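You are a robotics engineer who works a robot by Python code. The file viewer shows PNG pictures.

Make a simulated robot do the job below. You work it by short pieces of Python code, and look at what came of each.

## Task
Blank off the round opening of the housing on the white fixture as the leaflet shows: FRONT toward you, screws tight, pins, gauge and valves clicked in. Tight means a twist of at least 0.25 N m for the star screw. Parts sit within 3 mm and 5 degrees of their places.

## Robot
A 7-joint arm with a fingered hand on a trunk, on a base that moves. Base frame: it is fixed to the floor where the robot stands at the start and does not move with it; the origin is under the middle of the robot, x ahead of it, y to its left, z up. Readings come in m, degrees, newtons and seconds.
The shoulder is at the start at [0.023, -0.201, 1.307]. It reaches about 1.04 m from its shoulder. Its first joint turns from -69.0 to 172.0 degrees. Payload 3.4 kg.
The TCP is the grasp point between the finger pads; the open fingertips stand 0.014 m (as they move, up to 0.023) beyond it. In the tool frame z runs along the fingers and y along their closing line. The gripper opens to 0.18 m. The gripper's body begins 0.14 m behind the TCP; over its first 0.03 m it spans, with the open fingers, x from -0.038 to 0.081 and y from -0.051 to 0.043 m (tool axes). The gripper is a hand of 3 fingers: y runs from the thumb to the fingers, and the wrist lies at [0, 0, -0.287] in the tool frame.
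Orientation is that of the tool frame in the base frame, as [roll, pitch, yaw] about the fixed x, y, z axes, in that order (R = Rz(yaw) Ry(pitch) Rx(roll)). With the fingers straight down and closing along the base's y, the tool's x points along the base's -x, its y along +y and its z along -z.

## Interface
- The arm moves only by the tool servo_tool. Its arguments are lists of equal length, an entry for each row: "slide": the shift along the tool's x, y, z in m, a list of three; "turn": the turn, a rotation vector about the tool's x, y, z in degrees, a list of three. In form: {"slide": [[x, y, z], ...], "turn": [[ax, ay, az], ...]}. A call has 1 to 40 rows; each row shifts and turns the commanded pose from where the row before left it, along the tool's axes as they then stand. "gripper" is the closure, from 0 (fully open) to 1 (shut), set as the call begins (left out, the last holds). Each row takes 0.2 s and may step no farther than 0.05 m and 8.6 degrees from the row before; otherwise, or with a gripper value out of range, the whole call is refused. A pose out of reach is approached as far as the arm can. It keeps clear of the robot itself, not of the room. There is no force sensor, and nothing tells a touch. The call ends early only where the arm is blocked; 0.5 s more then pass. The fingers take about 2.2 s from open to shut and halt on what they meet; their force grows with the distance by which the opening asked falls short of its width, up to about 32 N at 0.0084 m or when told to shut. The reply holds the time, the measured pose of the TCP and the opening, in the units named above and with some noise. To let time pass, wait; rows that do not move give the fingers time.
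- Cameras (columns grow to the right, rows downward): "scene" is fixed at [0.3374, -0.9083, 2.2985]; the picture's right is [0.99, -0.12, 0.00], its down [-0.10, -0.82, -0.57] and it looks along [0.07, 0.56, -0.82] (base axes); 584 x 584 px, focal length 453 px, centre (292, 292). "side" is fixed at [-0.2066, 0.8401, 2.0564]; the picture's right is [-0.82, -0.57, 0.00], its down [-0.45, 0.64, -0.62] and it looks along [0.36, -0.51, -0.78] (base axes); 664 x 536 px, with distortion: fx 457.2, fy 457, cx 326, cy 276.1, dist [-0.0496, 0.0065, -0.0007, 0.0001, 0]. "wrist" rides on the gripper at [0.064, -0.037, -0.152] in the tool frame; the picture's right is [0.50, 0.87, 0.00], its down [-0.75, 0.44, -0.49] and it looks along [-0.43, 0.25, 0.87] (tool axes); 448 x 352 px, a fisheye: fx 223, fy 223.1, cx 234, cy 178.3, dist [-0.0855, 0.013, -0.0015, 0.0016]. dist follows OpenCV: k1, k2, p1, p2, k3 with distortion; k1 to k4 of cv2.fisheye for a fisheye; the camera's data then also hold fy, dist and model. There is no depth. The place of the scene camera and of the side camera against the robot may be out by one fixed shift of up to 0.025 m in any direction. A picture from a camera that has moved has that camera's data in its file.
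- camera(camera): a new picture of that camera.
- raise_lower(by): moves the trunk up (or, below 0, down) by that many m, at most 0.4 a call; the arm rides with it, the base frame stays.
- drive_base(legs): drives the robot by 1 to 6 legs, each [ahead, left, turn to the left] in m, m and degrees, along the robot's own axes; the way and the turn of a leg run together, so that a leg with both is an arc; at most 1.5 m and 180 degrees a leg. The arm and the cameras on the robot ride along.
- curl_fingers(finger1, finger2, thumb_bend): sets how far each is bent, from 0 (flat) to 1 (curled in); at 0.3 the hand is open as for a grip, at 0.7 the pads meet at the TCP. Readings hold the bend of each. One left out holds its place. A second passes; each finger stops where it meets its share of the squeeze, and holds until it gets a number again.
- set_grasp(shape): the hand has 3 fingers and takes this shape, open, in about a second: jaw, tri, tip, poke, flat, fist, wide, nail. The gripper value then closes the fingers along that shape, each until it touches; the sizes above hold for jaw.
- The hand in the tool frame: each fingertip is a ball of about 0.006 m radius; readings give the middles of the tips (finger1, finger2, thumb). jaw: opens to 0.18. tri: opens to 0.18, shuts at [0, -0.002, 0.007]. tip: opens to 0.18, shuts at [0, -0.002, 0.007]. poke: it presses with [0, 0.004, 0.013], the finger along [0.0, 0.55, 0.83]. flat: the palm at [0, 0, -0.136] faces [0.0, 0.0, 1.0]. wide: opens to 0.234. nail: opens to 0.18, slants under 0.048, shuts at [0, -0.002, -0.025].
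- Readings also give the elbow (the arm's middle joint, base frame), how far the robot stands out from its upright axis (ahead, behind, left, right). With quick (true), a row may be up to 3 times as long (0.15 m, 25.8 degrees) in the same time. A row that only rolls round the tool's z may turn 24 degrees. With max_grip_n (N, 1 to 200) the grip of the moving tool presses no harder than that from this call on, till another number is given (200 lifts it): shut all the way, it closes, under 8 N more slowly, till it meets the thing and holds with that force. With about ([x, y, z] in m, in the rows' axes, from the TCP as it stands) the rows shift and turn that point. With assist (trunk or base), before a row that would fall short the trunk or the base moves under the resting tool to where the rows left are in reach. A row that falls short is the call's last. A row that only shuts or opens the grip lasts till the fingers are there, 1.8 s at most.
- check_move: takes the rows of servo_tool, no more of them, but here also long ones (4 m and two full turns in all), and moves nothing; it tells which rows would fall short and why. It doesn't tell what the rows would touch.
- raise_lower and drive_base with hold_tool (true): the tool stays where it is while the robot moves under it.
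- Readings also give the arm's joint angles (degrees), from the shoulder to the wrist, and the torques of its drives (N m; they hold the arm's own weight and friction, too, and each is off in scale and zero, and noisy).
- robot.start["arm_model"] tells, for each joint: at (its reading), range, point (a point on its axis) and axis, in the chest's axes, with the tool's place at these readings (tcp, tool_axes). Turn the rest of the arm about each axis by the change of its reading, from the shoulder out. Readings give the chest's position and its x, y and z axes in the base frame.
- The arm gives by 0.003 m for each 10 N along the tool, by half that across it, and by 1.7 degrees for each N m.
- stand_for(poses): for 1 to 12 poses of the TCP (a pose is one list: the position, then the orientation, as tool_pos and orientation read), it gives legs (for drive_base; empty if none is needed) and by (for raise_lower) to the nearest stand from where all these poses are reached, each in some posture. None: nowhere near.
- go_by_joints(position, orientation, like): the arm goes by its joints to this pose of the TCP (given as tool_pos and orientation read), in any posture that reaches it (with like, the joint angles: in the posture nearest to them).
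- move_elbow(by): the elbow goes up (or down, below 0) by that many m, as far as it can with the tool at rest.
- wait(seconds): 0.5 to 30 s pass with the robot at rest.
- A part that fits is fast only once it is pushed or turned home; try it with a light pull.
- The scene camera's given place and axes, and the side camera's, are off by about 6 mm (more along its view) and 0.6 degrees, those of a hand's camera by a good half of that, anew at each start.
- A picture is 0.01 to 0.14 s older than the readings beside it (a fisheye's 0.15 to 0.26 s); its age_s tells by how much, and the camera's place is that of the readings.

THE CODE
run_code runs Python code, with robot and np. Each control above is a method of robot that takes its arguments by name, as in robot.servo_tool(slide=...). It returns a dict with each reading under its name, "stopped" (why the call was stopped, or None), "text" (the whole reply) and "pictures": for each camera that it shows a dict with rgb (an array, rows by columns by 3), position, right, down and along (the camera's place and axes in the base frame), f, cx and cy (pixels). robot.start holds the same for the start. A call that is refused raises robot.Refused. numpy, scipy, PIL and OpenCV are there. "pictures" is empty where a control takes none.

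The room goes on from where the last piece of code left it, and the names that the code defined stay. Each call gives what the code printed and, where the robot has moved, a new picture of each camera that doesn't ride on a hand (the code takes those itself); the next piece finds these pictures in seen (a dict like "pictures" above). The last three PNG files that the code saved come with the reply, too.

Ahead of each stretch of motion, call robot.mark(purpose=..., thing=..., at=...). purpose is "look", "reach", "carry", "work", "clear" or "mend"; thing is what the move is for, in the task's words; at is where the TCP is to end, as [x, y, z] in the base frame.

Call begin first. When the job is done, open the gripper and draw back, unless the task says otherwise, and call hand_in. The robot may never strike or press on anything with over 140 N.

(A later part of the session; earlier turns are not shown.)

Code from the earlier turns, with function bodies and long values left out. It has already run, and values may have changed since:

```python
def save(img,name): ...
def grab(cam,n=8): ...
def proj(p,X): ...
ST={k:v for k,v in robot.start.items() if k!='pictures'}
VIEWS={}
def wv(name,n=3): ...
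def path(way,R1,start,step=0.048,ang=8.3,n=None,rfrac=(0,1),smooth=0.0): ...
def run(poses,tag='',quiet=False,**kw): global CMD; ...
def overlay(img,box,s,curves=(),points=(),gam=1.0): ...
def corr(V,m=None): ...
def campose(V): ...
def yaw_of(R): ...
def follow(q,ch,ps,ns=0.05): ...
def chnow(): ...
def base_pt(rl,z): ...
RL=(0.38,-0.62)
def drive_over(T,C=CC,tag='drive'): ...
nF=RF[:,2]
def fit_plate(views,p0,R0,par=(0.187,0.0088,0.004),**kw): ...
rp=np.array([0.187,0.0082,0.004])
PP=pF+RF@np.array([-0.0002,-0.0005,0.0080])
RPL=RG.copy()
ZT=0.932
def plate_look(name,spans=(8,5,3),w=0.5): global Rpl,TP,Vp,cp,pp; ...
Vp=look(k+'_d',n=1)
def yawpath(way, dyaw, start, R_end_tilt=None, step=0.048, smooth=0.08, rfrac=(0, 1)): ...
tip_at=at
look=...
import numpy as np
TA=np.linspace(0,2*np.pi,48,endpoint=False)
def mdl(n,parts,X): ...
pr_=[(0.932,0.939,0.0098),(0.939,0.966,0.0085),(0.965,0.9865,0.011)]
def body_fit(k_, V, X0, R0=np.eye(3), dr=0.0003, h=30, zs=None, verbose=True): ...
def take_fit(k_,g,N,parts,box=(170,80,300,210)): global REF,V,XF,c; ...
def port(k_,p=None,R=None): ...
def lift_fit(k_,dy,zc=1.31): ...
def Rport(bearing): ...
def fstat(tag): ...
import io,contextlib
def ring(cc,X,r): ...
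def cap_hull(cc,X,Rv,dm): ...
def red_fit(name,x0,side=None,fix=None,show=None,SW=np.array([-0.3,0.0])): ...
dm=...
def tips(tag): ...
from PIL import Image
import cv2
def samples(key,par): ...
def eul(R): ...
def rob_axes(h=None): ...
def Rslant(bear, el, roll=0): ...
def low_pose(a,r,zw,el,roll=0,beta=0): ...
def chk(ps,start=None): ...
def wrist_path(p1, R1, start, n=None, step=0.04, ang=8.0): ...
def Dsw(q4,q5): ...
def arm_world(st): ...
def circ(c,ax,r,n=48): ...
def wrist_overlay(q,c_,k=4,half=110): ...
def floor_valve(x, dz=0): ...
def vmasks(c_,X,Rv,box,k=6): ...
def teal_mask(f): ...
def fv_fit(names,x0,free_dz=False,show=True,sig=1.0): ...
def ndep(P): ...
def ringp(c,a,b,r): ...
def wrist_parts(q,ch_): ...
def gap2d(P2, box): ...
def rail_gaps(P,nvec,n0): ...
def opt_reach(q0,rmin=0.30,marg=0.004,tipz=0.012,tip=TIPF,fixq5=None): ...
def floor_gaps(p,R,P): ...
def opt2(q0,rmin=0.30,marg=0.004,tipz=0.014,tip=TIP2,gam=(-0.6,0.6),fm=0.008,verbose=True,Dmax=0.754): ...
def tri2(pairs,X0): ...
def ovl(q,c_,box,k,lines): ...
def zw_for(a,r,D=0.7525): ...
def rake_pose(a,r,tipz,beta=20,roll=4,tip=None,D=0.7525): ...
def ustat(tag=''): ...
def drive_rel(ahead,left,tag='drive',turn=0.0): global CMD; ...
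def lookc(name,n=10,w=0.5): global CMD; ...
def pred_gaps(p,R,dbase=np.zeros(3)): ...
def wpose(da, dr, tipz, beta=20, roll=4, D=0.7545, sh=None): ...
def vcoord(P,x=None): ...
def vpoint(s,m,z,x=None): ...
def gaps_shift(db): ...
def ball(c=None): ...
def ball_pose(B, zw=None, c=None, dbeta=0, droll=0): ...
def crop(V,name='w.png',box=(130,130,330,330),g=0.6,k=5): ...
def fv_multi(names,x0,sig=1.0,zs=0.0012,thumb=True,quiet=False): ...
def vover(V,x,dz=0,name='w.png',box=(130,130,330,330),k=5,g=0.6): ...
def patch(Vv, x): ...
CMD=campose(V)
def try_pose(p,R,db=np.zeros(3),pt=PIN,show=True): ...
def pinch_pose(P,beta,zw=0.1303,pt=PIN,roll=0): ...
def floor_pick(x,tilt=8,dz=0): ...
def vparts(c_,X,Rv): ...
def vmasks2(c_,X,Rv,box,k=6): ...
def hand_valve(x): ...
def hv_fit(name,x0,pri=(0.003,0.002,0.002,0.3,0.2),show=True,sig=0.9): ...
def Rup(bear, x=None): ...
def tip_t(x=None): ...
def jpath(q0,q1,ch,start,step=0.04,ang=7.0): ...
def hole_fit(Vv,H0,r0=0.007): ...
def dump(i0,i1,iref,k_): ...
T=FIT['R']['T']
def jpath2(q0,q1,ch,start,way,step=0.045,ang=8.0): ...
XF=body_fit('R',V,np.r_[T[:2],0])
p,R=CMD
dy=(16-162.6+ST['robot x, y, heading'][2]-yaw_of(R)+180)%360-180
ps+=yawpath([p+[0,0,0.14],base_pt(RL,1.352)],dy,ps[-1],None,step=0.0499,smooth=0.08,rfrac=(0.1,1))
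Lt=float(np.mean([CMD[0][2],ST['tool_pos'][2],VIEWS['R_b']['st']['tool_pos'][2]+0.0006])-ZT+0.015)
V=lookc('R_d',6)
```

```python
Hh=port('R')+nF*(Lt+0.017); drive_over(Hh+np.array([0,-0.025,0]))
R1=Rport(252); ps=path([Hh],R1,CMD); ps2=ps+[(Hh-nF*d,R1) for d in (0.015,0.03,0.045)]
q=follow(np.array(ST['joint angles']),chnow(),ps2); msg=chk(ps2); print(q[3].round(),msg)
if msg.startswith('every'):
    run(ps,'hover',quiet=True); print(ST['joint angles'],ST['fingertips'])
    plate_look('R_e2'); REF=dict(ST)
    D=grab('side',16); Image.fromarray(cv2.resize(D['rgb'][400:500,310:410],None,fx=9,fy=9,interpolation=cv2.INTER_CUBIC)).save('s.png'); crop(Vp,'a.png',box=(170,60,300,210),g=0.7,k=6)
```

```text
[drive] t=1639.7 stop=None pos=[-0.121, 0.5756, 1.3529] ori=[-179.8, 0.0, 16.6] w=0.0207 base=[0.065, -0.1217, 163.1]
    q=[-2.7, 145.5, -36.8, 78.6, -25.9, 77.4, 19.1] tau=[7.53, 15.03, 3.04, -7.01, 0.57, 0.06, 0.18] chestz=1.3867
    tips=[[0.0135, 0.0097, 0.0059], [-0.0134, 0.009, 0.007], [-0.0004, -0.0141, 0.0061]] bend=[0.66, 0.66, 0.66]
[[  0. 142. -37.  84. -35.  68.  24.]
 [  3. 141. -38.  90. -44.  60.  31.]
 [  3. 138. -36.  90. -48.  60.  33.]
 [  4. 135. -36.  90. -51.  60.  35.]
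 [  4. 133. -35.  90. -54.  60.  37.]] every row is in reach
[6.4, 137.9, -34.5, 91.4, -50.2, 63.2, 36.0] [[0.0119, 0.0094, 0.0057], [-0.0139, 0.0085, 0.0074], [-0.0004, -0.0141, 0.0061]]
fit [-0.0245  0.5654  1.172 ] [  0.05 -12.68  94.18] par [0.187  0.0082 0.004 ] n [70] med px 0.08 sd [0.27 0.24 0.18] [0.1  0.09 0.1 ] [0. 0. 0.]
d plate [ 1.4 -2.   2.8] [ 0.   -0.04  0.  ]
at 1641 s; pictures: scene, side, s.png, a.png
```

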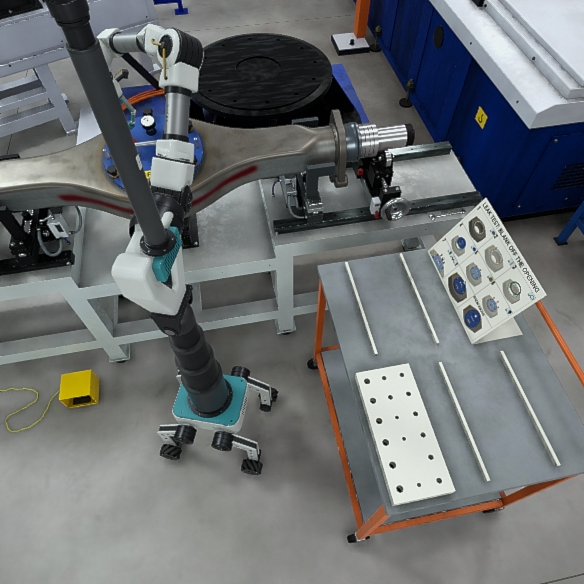

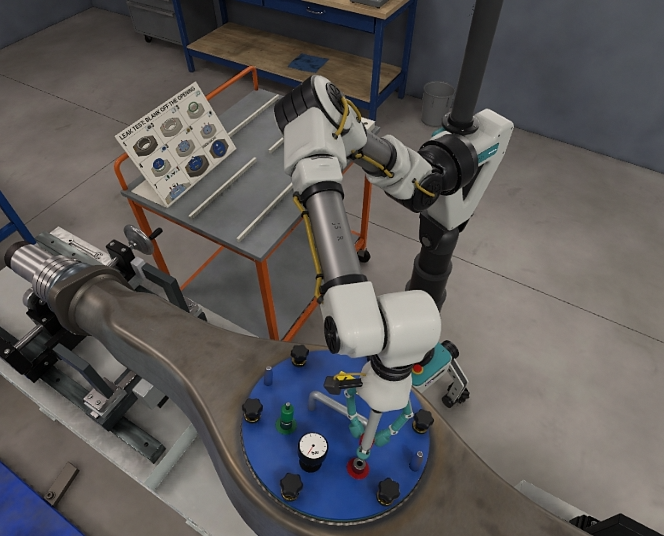

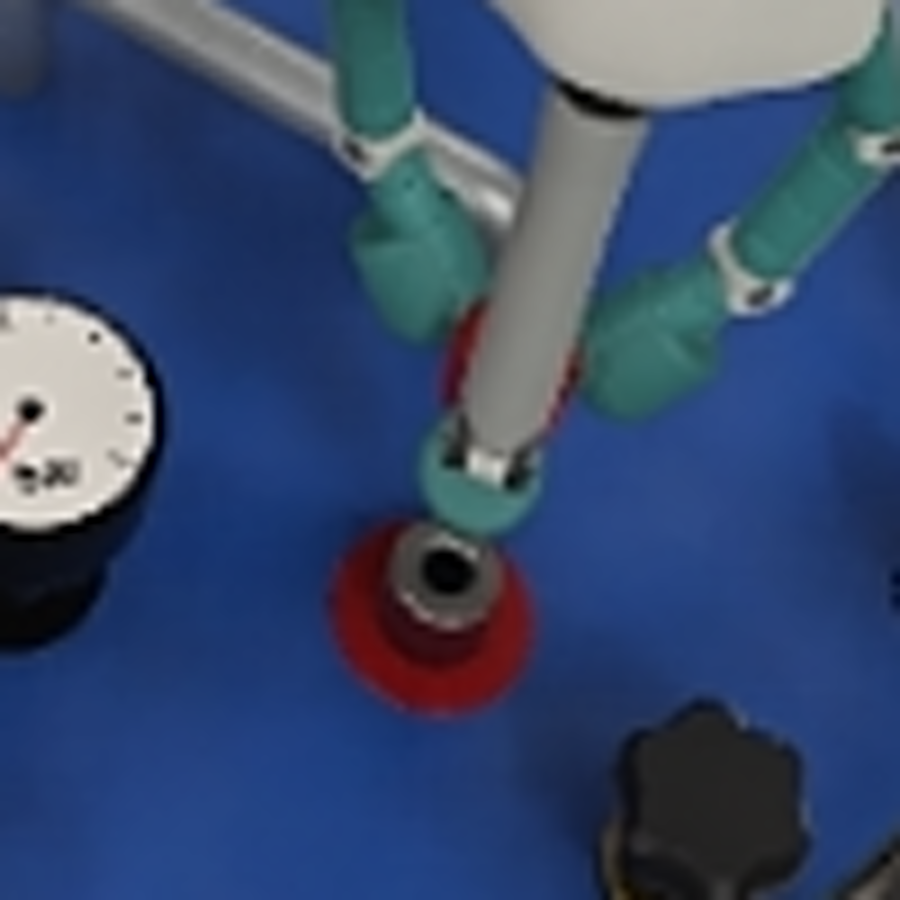

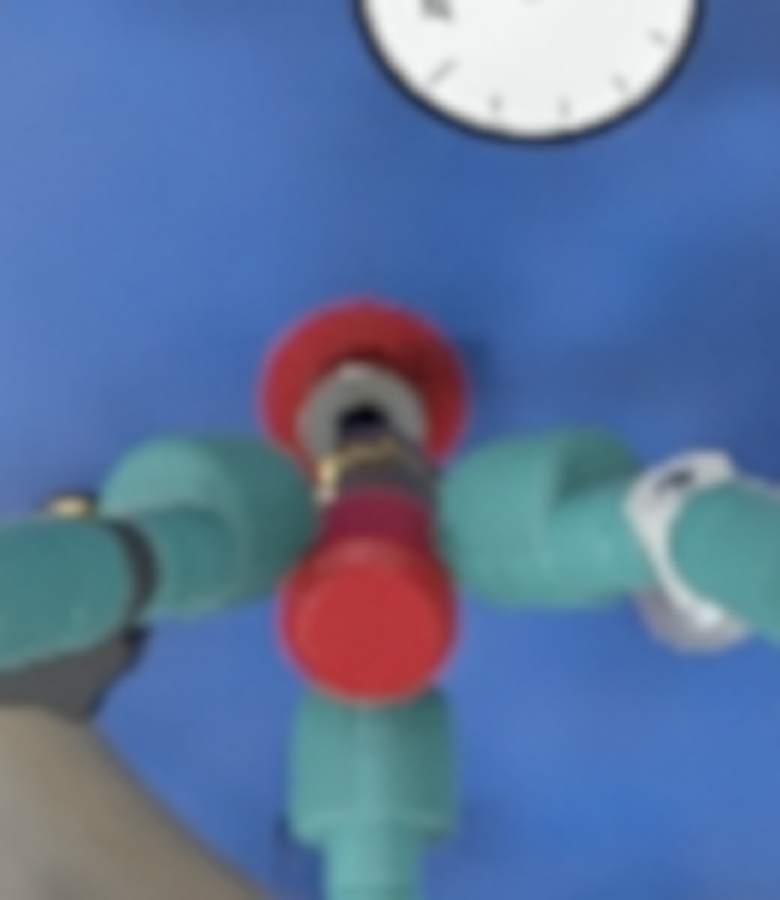

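```python
Vp=wv('R_e2',16); cp=corr(Vp)
def hand_ov(nm,x,box=(205,105,262,185),k=11,port_=None):
    Vv=VIEWS[nm]; c_=corr(Vv); pm,Rm=campose(Vv); im=cv2.resize((255*(Vv['f32']/255)**0.7).astype(np.uint8)[box[1]:box[3],box[0]:box[2]],None,fx=k,fy=k,interpolation=cv2.INTER_CUBIC)
    def pl(u,col): cv2.polylines(im,[((u-box[:2]+0.5)*k).round().astype(np.int32)],True,col,1,cv2.LINE_AA)
    if x is not None:
        X,Rv=top_valve(x); X=pm+Rm@X; Rv=Rm@Rv; pl(cap_hull(c_,X,Rv,dm),(0,255,255))
        for z,r_,col in ((0.008,0.0102,(255,255,0)),(0.0,0.0102,(255,160,0)),(-0.015,0.0043,(255,0,255))): pl(proj(c_,X+np.c_[r_*np.cos(TA),r_*np.sin(TA),z+0*TA]@Rv.T),col)
    if port_ is not None: pl(ring(c_,port_,0.005),(255,255,255)); pl(ring(c_,port_,0.0115),(255,255,255))
    return im
def top_valve(x):
    # x: cap middle in the tool frame, lean of the spigot toward tool x and y
    v=-np.array([x[3],x[4],1.]); v/=np.linalg.norm(v); a=np.cross([0,1.,0],v); a/=np.linalg.norm(a); return x[:3]-v*0.043,np.c_[a,np.cross(v,a),v]
xt=np.array([0,0,0.0064,0,0.])
with contextlib.redirect_stdout(io.StringIO()): pp1,Rp1,_=fit_plate([(corr(VIEWS['R_e']),VIEWS['R_e']['f32'])],PP,RPL,par=rp,spans=(8,5,3),prior=(0.004,0.1))
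with contextlib.redirect_stdout(io.StringIO()): pp,Rpl,_=fit_plate([(cp,Vp['f32'])],PP,RPL,par=rp,spans=(8,5,3),prior=(0.004,0.1))
print(dm,(pp-PP)*1e3)
Image.fromarray(np.hstack([hand_ov('R_e',xt-[0,0,0.0015,0,0],port_=port('R',pp1,Rp1)),hand_ov('R_d',xt),hand_ov('R_e2',xt,port_=port('R',pp,Rpl))])).save('a.png')
for nm,p_,R_ in (('R_e',pp1,Rp1),('R_e2',pp,Rpl)):
    pm,Rm=campose(VIEWS[nm]); print(nm,'port in tool',((port('R',p_,R_)-pm)@Rm*1e3).round(1),'normal in tool',(Rm.T@R_[:,2]).round(3))
```

```text
[ 0.0356  0.0535  0.0117 -0.0004] [ 1.3803 -1.9791  2.7717]
R_e port in tool [-0.9  1.4 77.8] normal in tool [-0.004 -0.    -1.   ]
R_e2 port in tool [-1.4 -1.  80. ] normal in tool [-0.001  0.001 -1.   ]
at 1641 s; pictures: a.png
```

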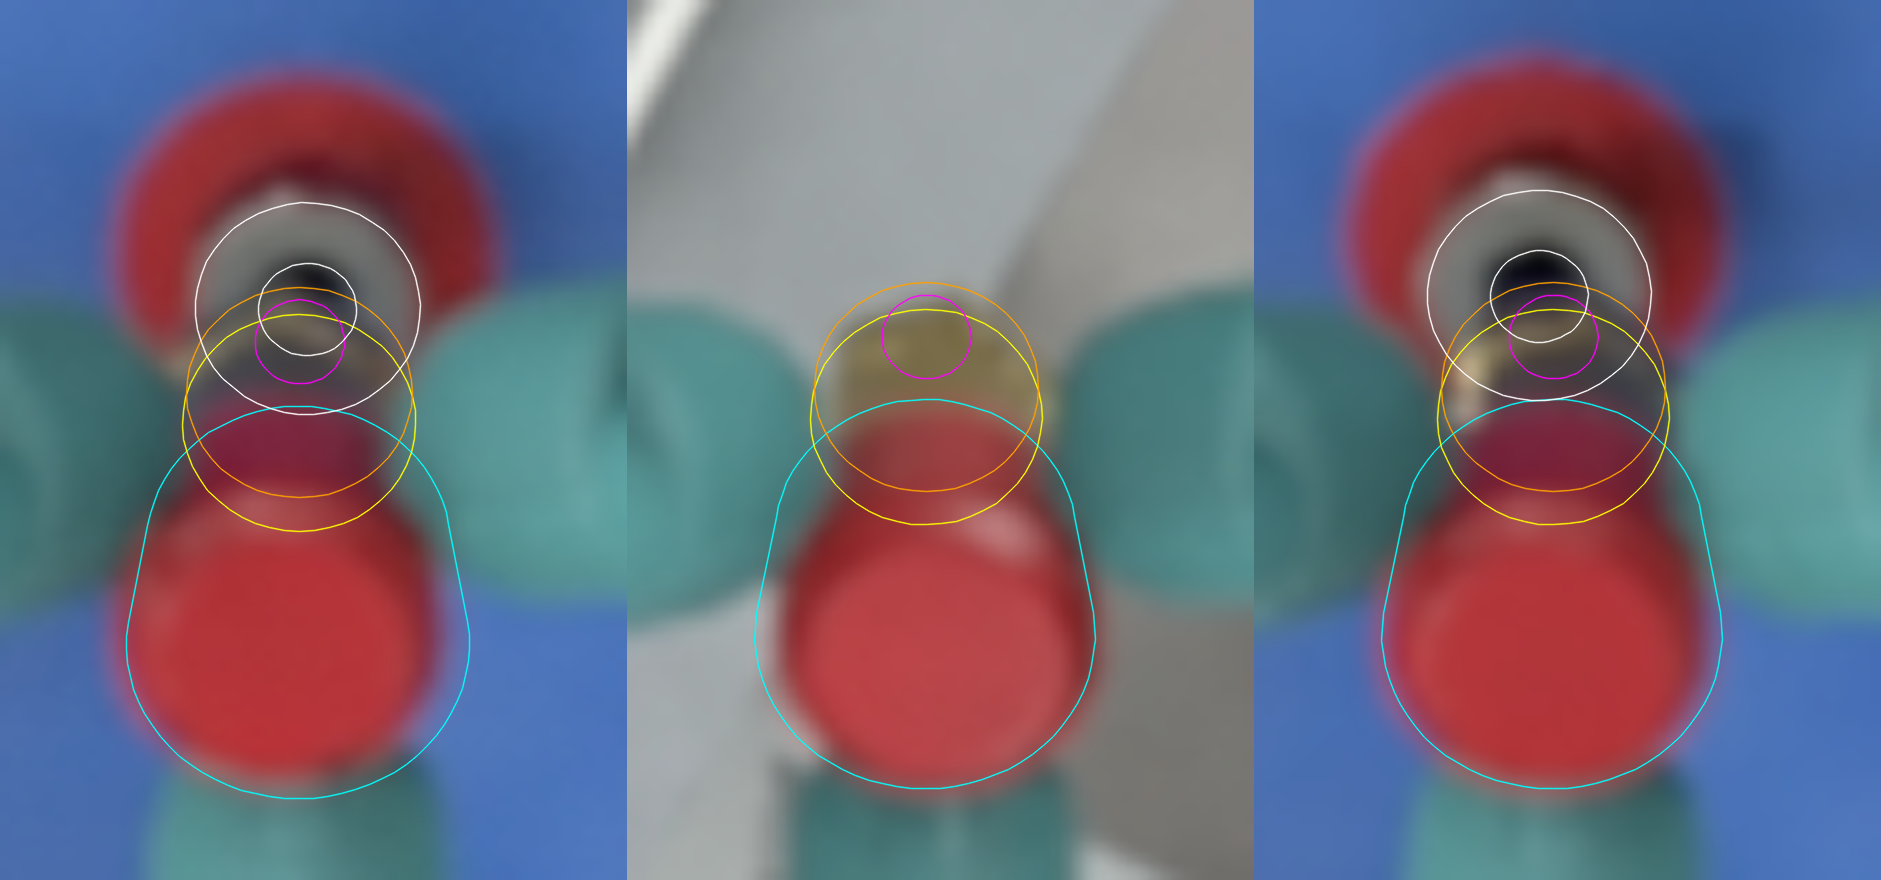

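```python
def big(nm,box=(216,122,250,156),k=18,g=0.55):
    f=VIEWS[nm]['f32'][box[1]:box[3],box[0]:box[2]]; f=f+0.8*(f-cv2.GaussianBlur(f,(0,0),1.0)); im=cv2.resize(np.clip(255*(np.clip(f,0,255)/230)**g,0,255).astype(np.uint8),None,fx=k,fy=k,interpolation=cv2.INTER_CUBIC)
    for j in range(0,box[2]-box[0],4): im[:8,j*k+k//2]=255; im[j*k+k//2,:8]=255; im[j*k+k//2,::6]=255
    return im
Image.fromarray(np.hstack([big('R_c'),big('R_d'),big('R_e2')])).save('a.png')
Image.fromarray(np.hstack([big(n_,(212,145,252,185),15,0.9) for n_ in ('R_c','R_d','R_e2')])).save('b.png')
```

```text
at 1641 s; pictures: a.png, b.png
```

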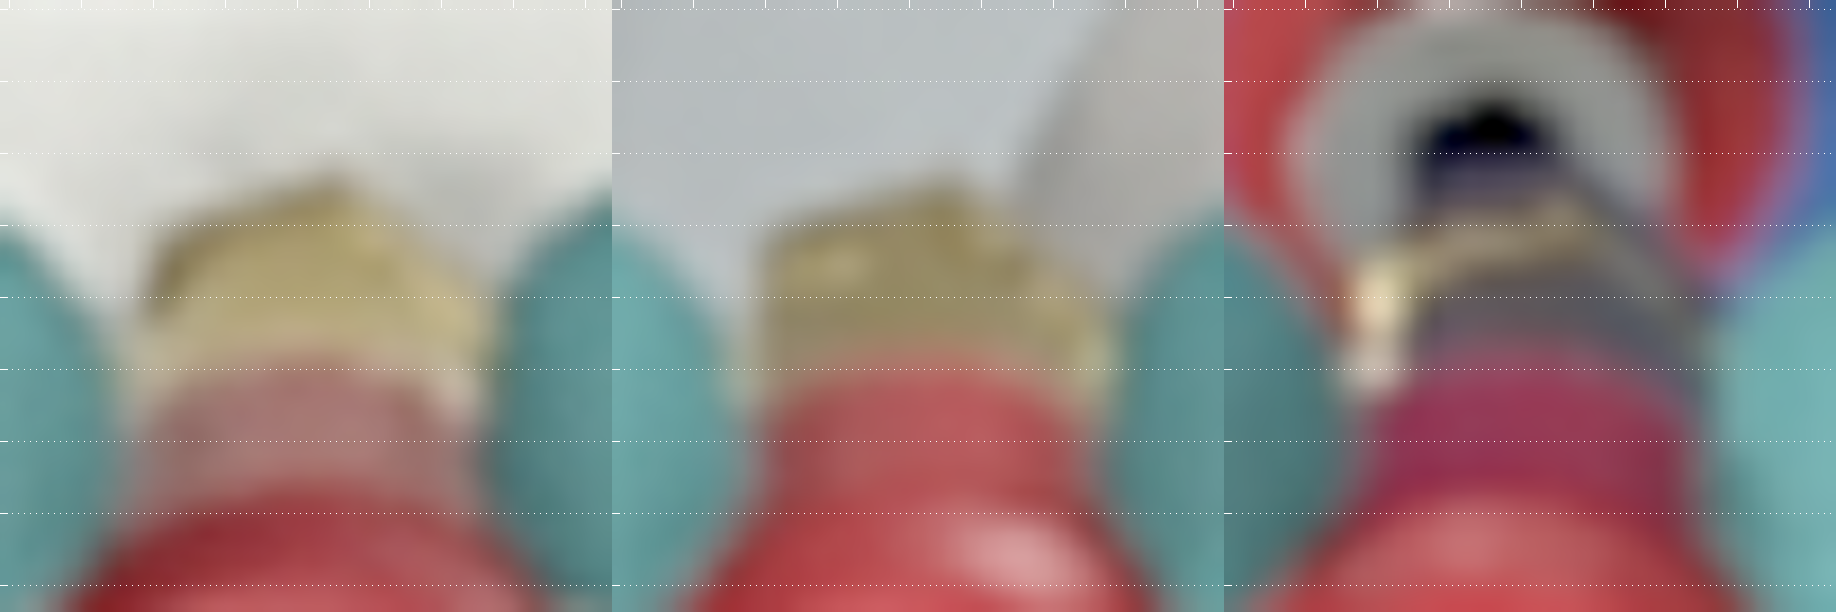

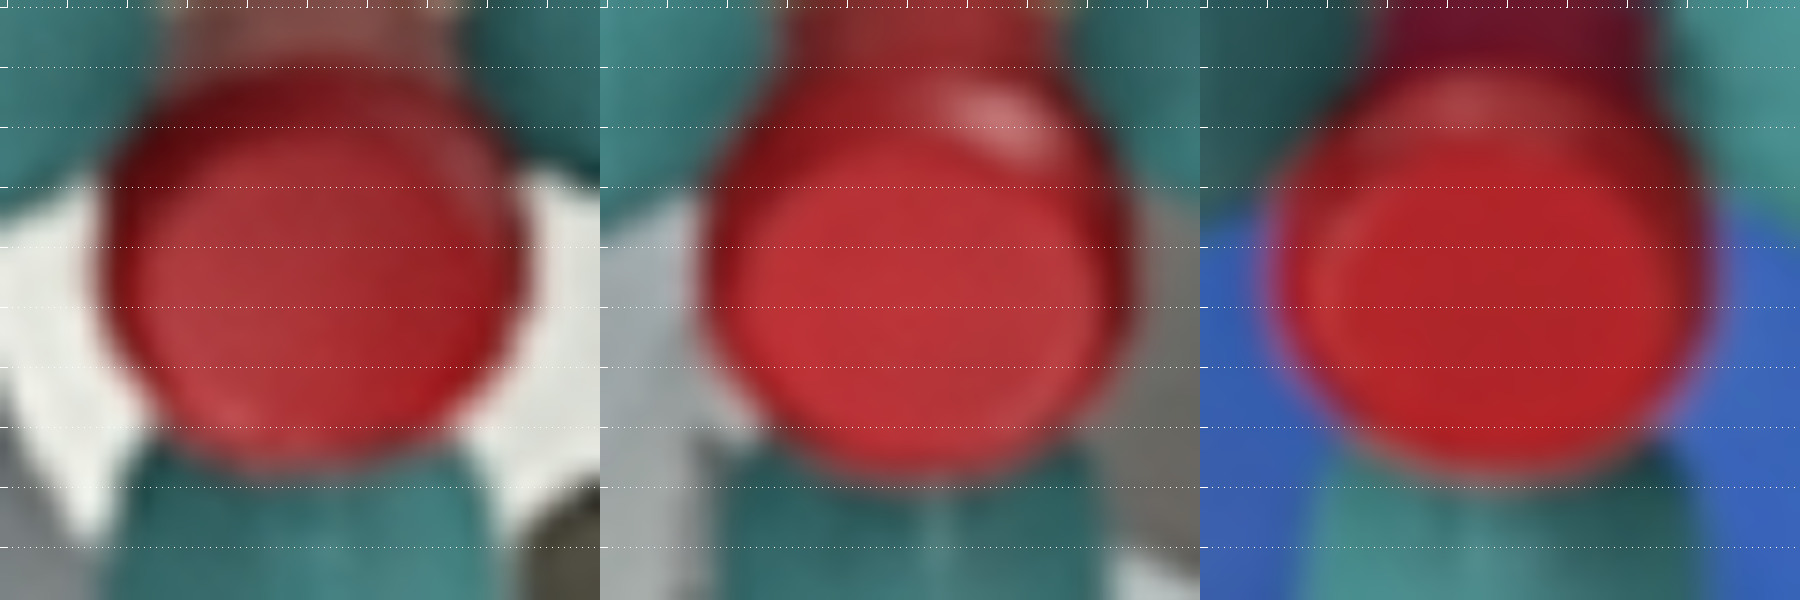

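```python
W=port('R',pp,Rpl); Rt=Rport(252); gT_=np.array([-0.0006,0.0018,Lt])
robot.mark(purpose='work',thing='red valve',at=list(map(float,tip_at(-0.015)[0])))
CMD=campose(Vp)
run([tip_at(0.010),tip_at(0.004)],'near',quiet=True); V=lookc('R_f2',12); fstat('near')
with contextlib.redirect_stdout(io.StringIO()): pp2,Rp2,_=fit_plate([(corr(V),V['f32'])],PP,RPL,par=rp,spans=(8,5,3),prior=(0.004,0.1))
pm,Rm=campose(V); print('port in tool',((port('R',pp2,Rp2)-pm)@Rm*1e3).round(1),'want',gT_*1e3+[0,0,4])
Image.fromarray(np.hstack([big('R_e2',(212,116,252,156),18),big('R_f2',(212,116,252,156),18)])).save('a.png')
```

```text
near F [ 0.3 -0.1 -0.9] M [0.07 0.11 0.06] tip meas [0.5 0.7 3.1] cmd 4.0 w 0.0209 q7 38.4 tau7 0.21
     r [15.3 16.9 13.9] z [5.9 6.5 6.8] t 1642.9
port in tool [-0.3  3.1 67.4] want [-0.6     1.8    68.4393]
at 1643 s; pictures: scene, side, a.png
```

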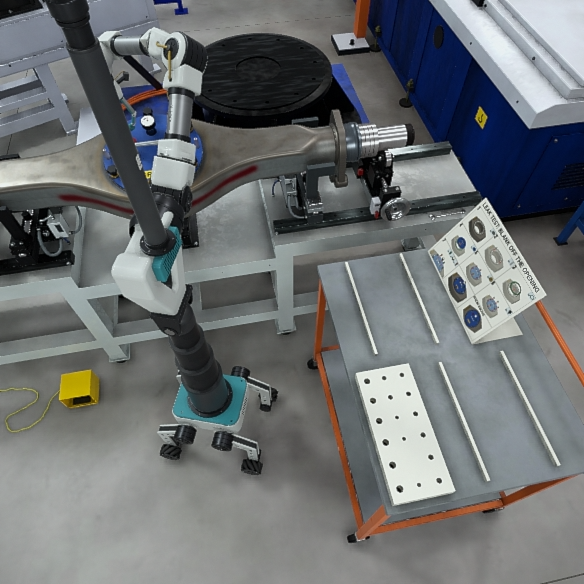

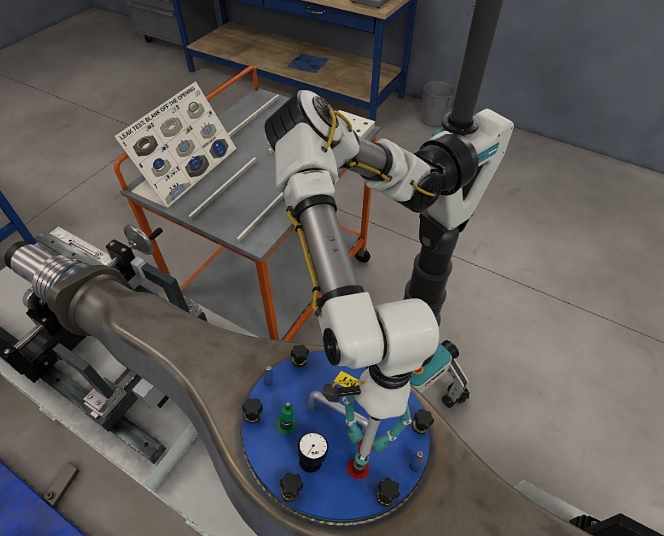

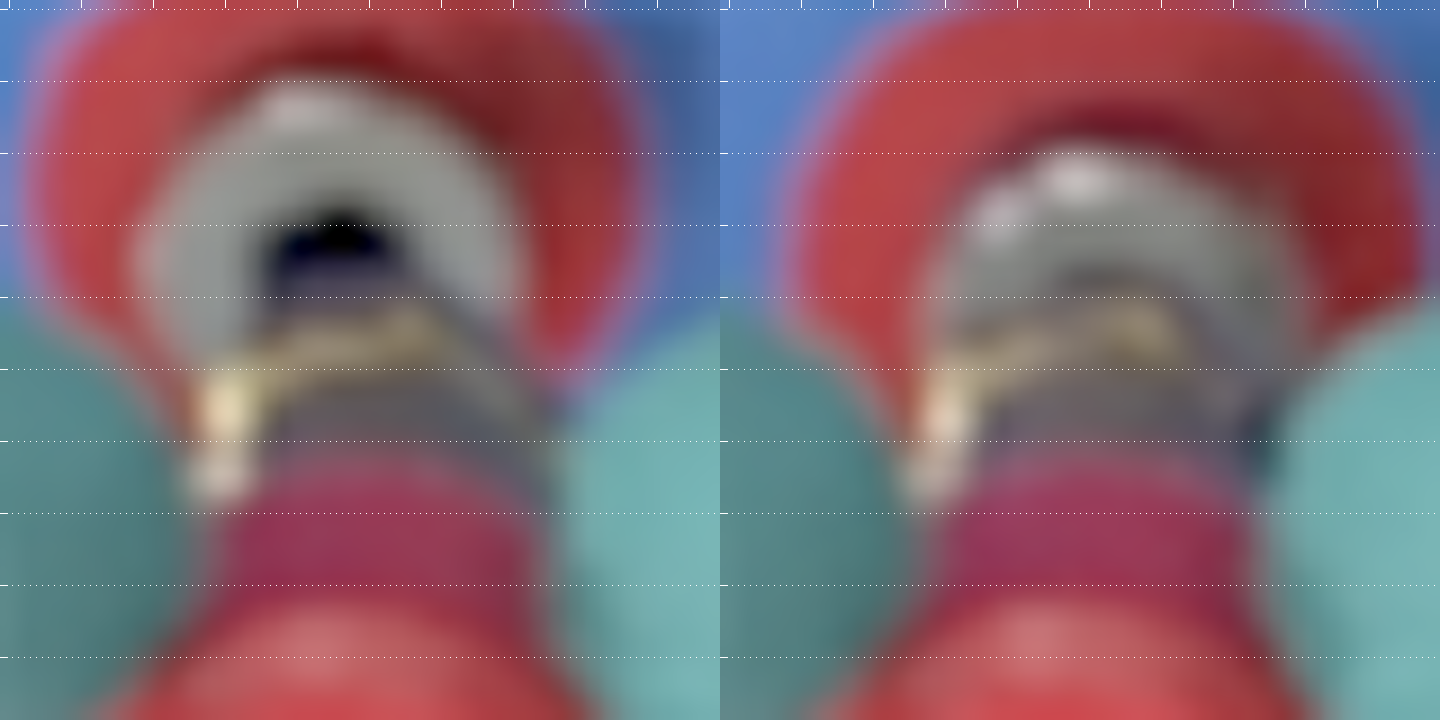

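```python
p,R=CMD; W=W+R@np.array([0.0002,0.0008,0])+nF*0.0005; REF=dict(ST)
run([tip_at(0.002),tip_at(0.0),tip_at(-0.002),tip_at(-0.004),tip_at(-0.006)],'in',quiet=True); V=lookc('R_g2',8); fstat('in')
Image.fromarray(np.hstack([big('R_f2',(205,116,262,186),12,0.7),big('R_g2',(205,116,262,186),12,0.7)])).save('a.png')
```

```text
in F [-0.4  0.2  3.2] M [-0.01 -0.05 -0.05] tip meas [ 0.6  0.8 -5.6] cmd -6.0 w 0.0209 q7 38.7 tau7 0.16
     r [15.3 16.9 13.9] z [5.9 6.5 6.8] t 1644.7
at 1645 s; pictures: scene, side, a.png
```

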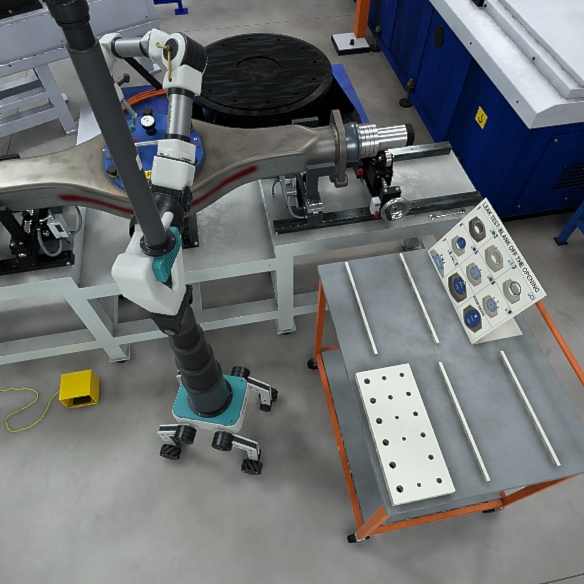

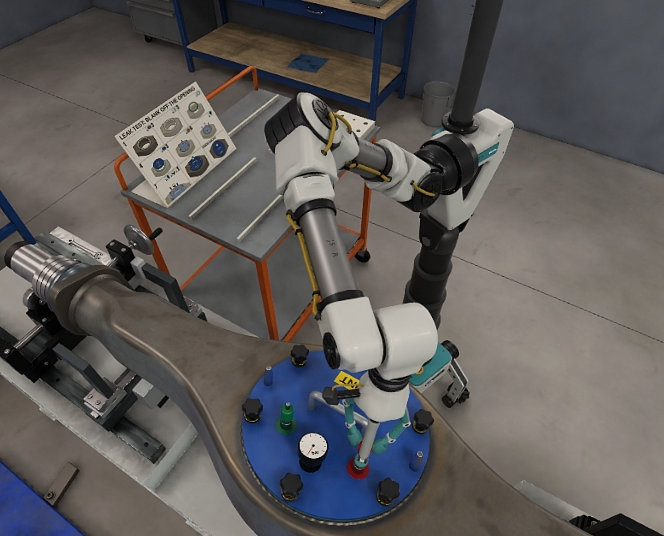

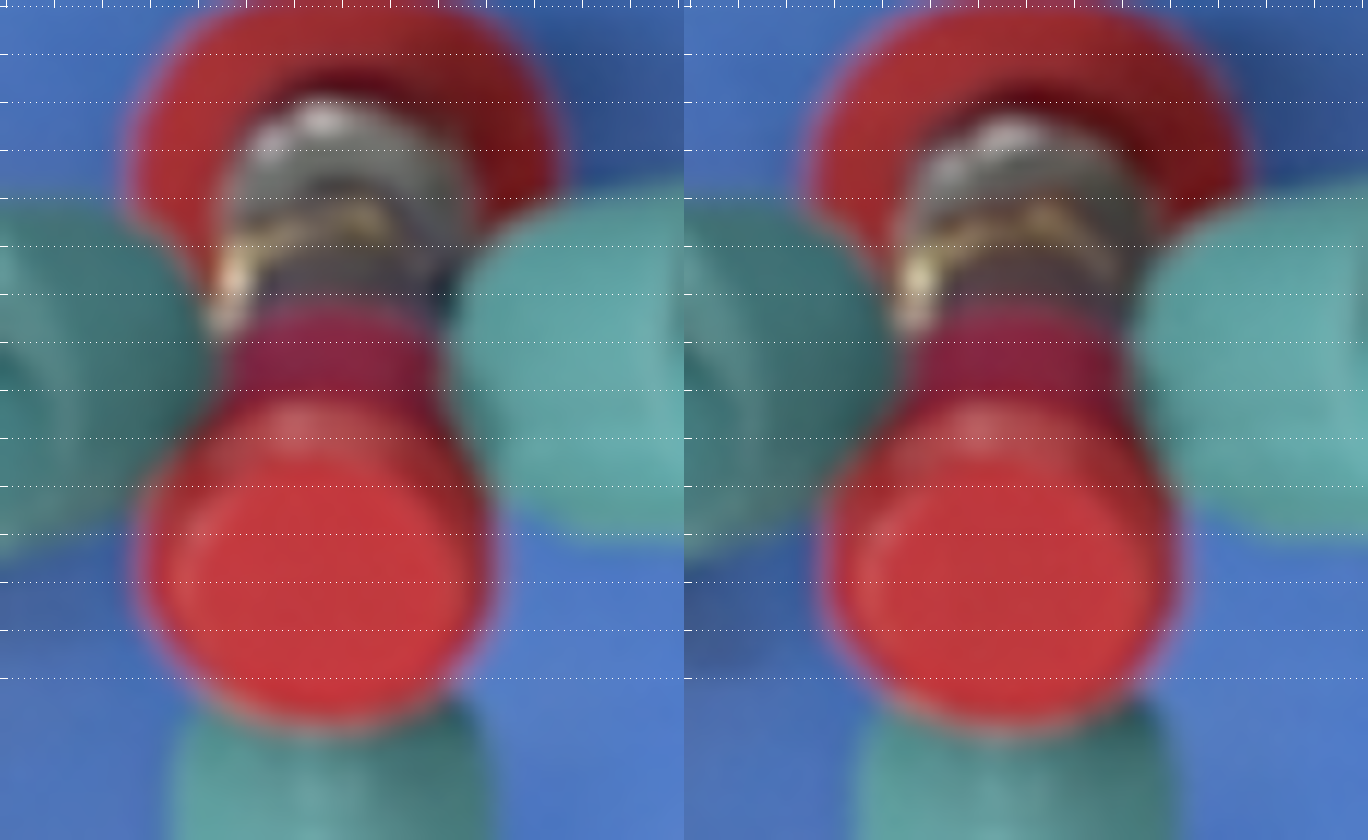

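```python
run([tip_at(-0.008),tip_at(-0.010),tip_at(-0.012)],'in',quiet=True); V=lookc('R_h2',6); f=fstat('in')
if f[2]<9:
    run([tip_at(-0.014),tip_at(-0.016),tip_at(-0.018)],'press',quiet=True); V=lookc('R_i2',6); f=fstat('seat')
Image.fromarray(np.hstack([big(n_,(205,116,262,186),10,0.7) for n_ in ('R_g2','R_h2','R_i2') if n_ in VIEWS])).save('a.png')
```

```text
in F [-0.1  0.1  5. ] M [-0.02 -0.02 -0.04] tip meas [ 1.   1.7 -9.3] cmd -12.0 w 0.022 q7 38.8 tau7 0.17
     r [15.  16.1 15.5] z [6.3 6.1 5.7] t 1646.2
seat F [-0.5  0.1 10.8] M [-0.03 -0.03 -0.02] tip meas [  2.3   1.7 -13.3] cmd -18.0 w 0.0221 q7 38.7 tau7 0.18
     r [15.  14.8 15.5] z [6.3 6.1 5.7] t 1647.7
at 1648 s; pictures: scene, side, a.png
```

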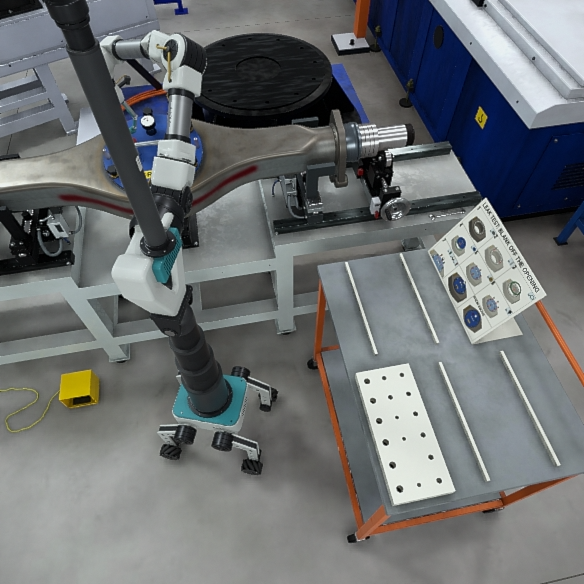

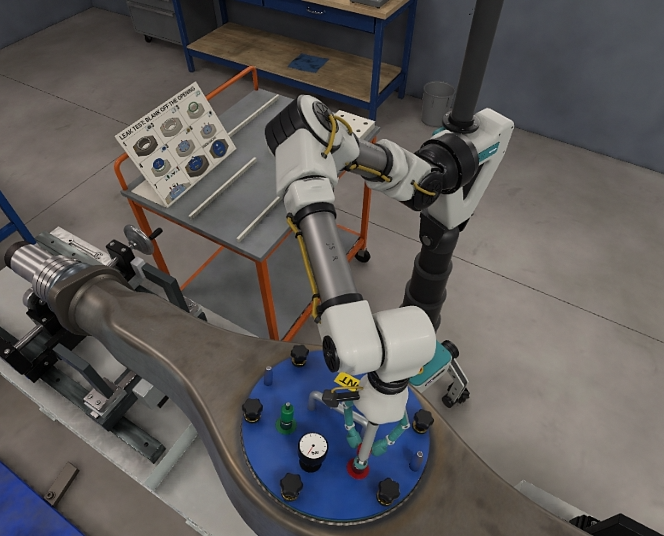

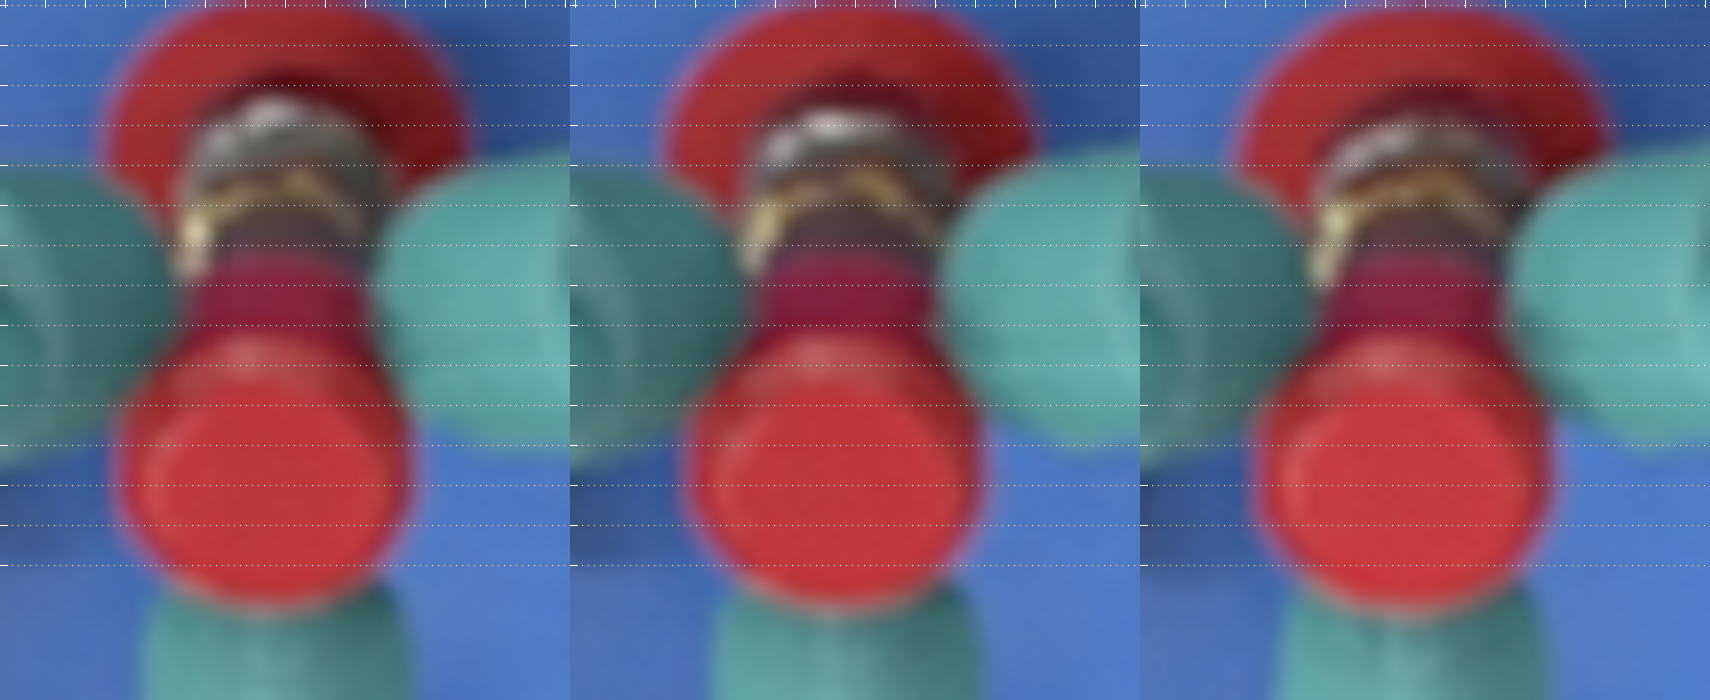

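```python
print(W,port('R'),nF,Rt,gT_,Lt)
```

```text
[-0.1084  0.6158  1.2042] [-0.1102  0.6186  1.2011] [ 0.0169 -0.2181  0.9758] [[ 0.9607  0.2769 -0.0169]
 [ 0.2738 -0.9367  0.2181]
 [ 0.0446 -0.2142 -0.9758]] [-0.0006  0.0018  0.0644] 0.06443933330639882
at 1648 s; pictures: none, as the robot has not moved
```

```python
V=wv('rv_a',4); S=grab('side',8); Sc=grab('scene',8)
from PIL import Image
a=overlay(V['rgb'],(150,50,330,230),5,[],gam=0.7)
b=overlay(S['rgb'],(280,400,420,520),7,[],gam=0.7)
save(a,'a.png'); save(b,'b.png')
fstat('now'); print(ST)
```

```text
now F [-0.5  0.1 10.8] M [-0.03 -0.03 -0.02] tip meas [  2.3   1.7 -13.3] cmd -18.0 w 0.0221 q7 38.7 tau7 0.18
     r [15.  14.8 15.5] z [6.3 6.1 5.7] t 1647.7
{'stopped': None, 'text': 'time_s: 1647.7\ntool_pos: [-0.1093, 0.6086, 1.255]\norientation: [-167.4, -2.4, 15.8]\ngrip_width: 0.0221\nshape: jaw\nbend: [0.66, 0.66, 0.65]\nfingertips: [[0.0127, 0.0079, 0.0063], [-0.0128, 0.0074, 0.0061], [0.0003, -0.0155, 0.0057]]\njoint angles: [6.6, 132.3, -32.7, 90.0, -56.0, 63.7, 38.7]\njoint torques: [2.88, 12.44, 1.86, -3.59, -0.37, -0.07, 0.18]\nelbow: [0.1884, 0.3569, 1.6341]\ntrunk travel left (down, up): [-0.493, 0.049]\nrobot x, y, heading: [0.0651, -0.1218, 163.1]\nstands out: [0.414, 0.289, 0.271, 0.707]\nchest position: [0.0635, -0.1211, 1.3878]\nchest axes: [[-0.9576, 0.2881, -0.0015], [-0.2881, -0.9576, 0.0037], [-0.0004, 0.004, 1.0]]', 'time_s': 1647.7, 'tool_pos': [-0.1093, 0.6086, 1.255], 'orientation': [-167.4, -2.4, 15.8], 'grip_width': 0.0221, 'shape': 'jaw', 'bend': [0.66, 0.66, 0.65], 'fingertips': [[0.0127, 0.0079, 0.0063], [-0.0128, 0.0074, 0.0061], [0.0003, -0.0155, 0.0057]], 'joint angles': [6.6, 132.3, -32.7, 90.0, -56.0, 63.7, 38.7], 'joint torques': [2.88, 12.44, 1.86, -3.59, -0.37, -0.07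, 0.18], 'elbow': [0.1884, 0.3569, 1.6341], 'trunk travel left (down, up)': [-0.493, 0.049], 'robot x, y, heading': [0.0651, -0.1218, 163.1], 'stands out': [0.414, 0.289, 0.271, 0.707], 'chest position': [0.0635, -0.1211, 1.3878], 'chest axes': [[-0.9576, 0.2881, -0.0015], [-0.2881, -0.9576, 0.0037], [-0.0004, 0.004, 1.0]]}
at 1648 s; pictures: a.png, b.png
```

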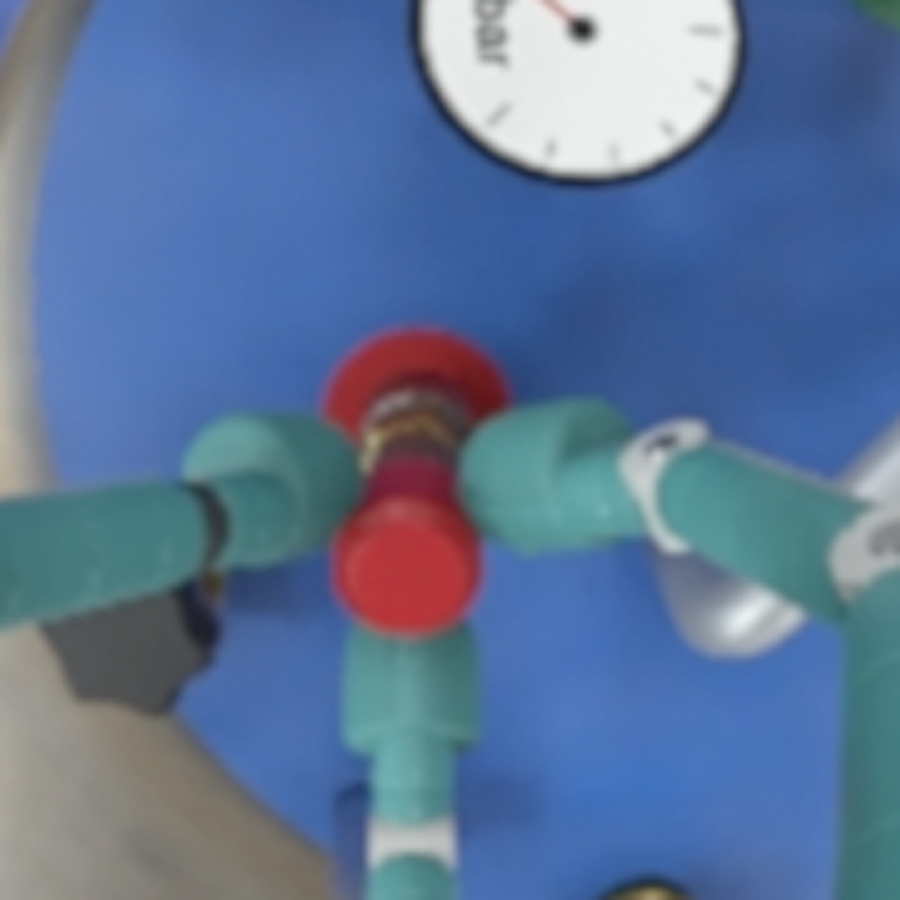

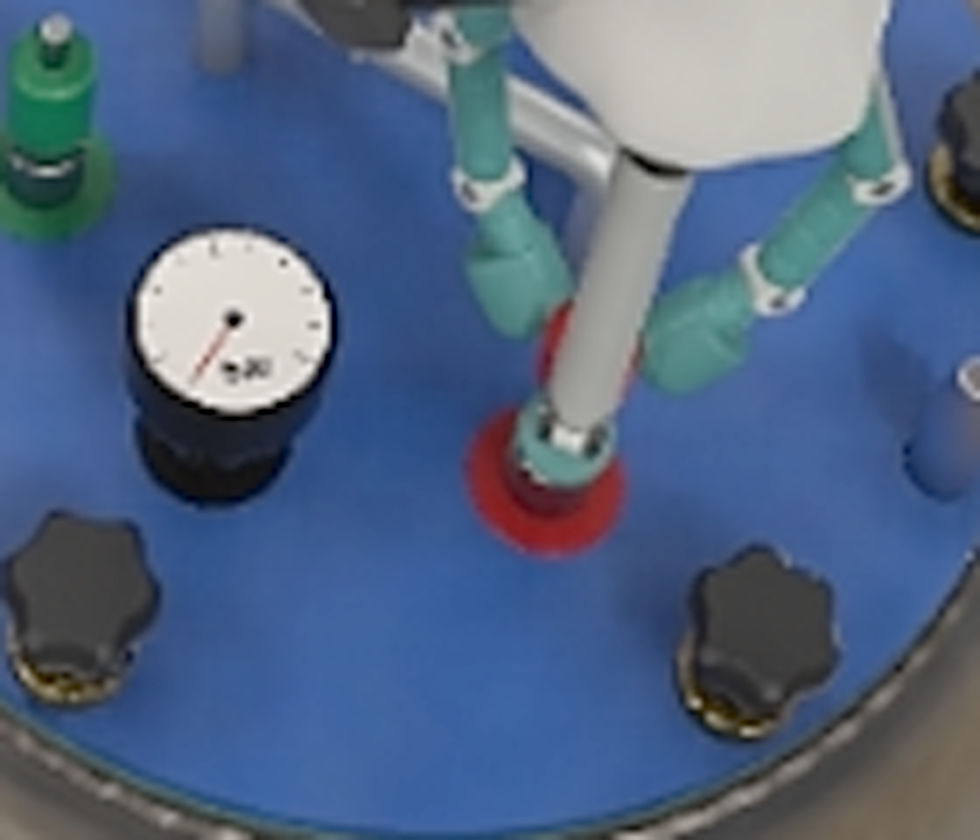

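```python
print([k for k in VIEWS.keys()][-70:])
x=red_fit('rv_a',[0,0,0.001,0,0],show='a.png')
print(dm)
```

```text
['R_y', 'R_z', 'R_aa', 'R_ab', 'R_ac', 'R_ad', 'R_ae', 'R_af', 'R_ag', 'R_ah', 'R_ai', 'R_aj', 'R_ak', 'R_al', 'R_am', 'R_an', 'R_ao', 'R_ap', 'R_aq', 'R_ar', 'R_as', 'R_at', 'srch0', 'srch1', 'srch2', 'srch3', 'srch4', 'srch5', 'srch6', 'uc1', 'uc2', 'uc3', 'uc4', 'uc5', 'uc6', 'uc7', 'uc8', 'uc9', 'uc10', 'uc11', 'uc12', 'uc13', 'uc14', 'uc15', 'uc16', 'uc17', 'uc18', 'uc19', 'uc20', 'uc21', 'fl1', 'fl2', 'fl3', 'fl4', 'fl5', 'fl6', 'ca1', 'ca2', 'ca3', 'ca4', 'ca5', 'ca6', 'ca7', 'ca8', 'R_e2', 'R_f2', 'R_g2', 'R_h2', 'R_i2', 'rv_a']
rv_a shoulder [ 0.1 -1.8  0.6] lean [0.5 4.5] tip [ -0.   -2.9 -12.3] cap mid [ 0.5  1.6 43.5] sd [0.9 1.  0.8] [1.3 1.5] n 61 0 med 0.11 tool [ 1.6  0.3 52.7]
[ 0.0356  0.0535  0.0117 -0.0004]
at 1648 s; pictures: a.png
```

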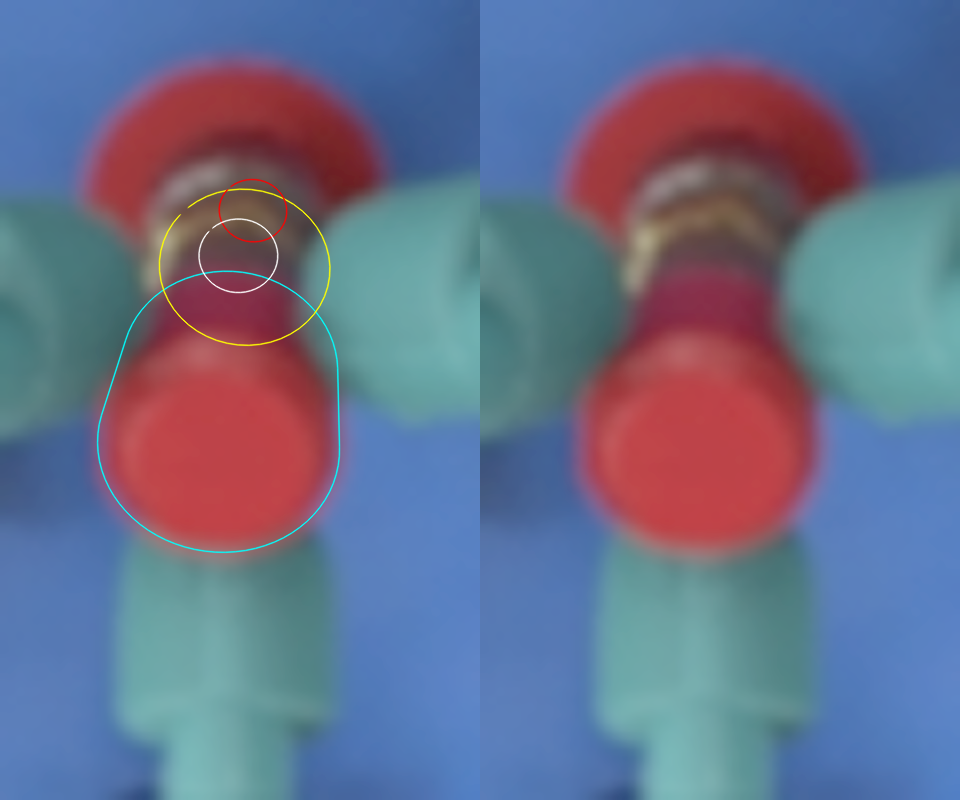

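```python
top=W+nF*0.082
robot.mark(purpose='work',thing='red valve',at=list(map(float,W+nF*0.064)))
p,R=CMD
ps=[(p+nF*0.002,R),(p+nF*0.003,R),(p+nF*0.004,R)]
ps+=path([top],Rt,ps[-1],step=0.012)
r=run(ps,'rv_up',quiet=True,gripper=0.83,max_grip_n=25)
V=lookc('rv_b',4)
tips('up')
S=grab('side',8)
x=red_fit('rv_b',[0,0,0.001,0,0],show='a.png')
print(((np.array(ST['tool_pos'])-W)@RPL*1e3).round(1))
save(overlay(S['rgb'],(280,400,420,520),7,[],gam=0.7),'b.png')
```

```text
up 0.0299 [0.63, 0.63, 0.64] [[19.0, 11.2, 7.5], [-18.3, 11.3, 8.0], [-0.3, -20.9, 7.9]] F [-0.1 -0.   1.2] 1650.2
rv_b shoulder [1.4 0.1 2.9] lean [0.4 1.4] tip [  1.3  -0.2 -10.1] cap mid [ 1.7  1.2 45.9] sd [0.7 0.7 0.9] [0.9 1.1] n 58 0 med 0.09 tool [-0.5  1.2 81.8]
[ 0.2  0.6 80.7]
at 1650 s; pictures: scene, side, a.png, b.png
```

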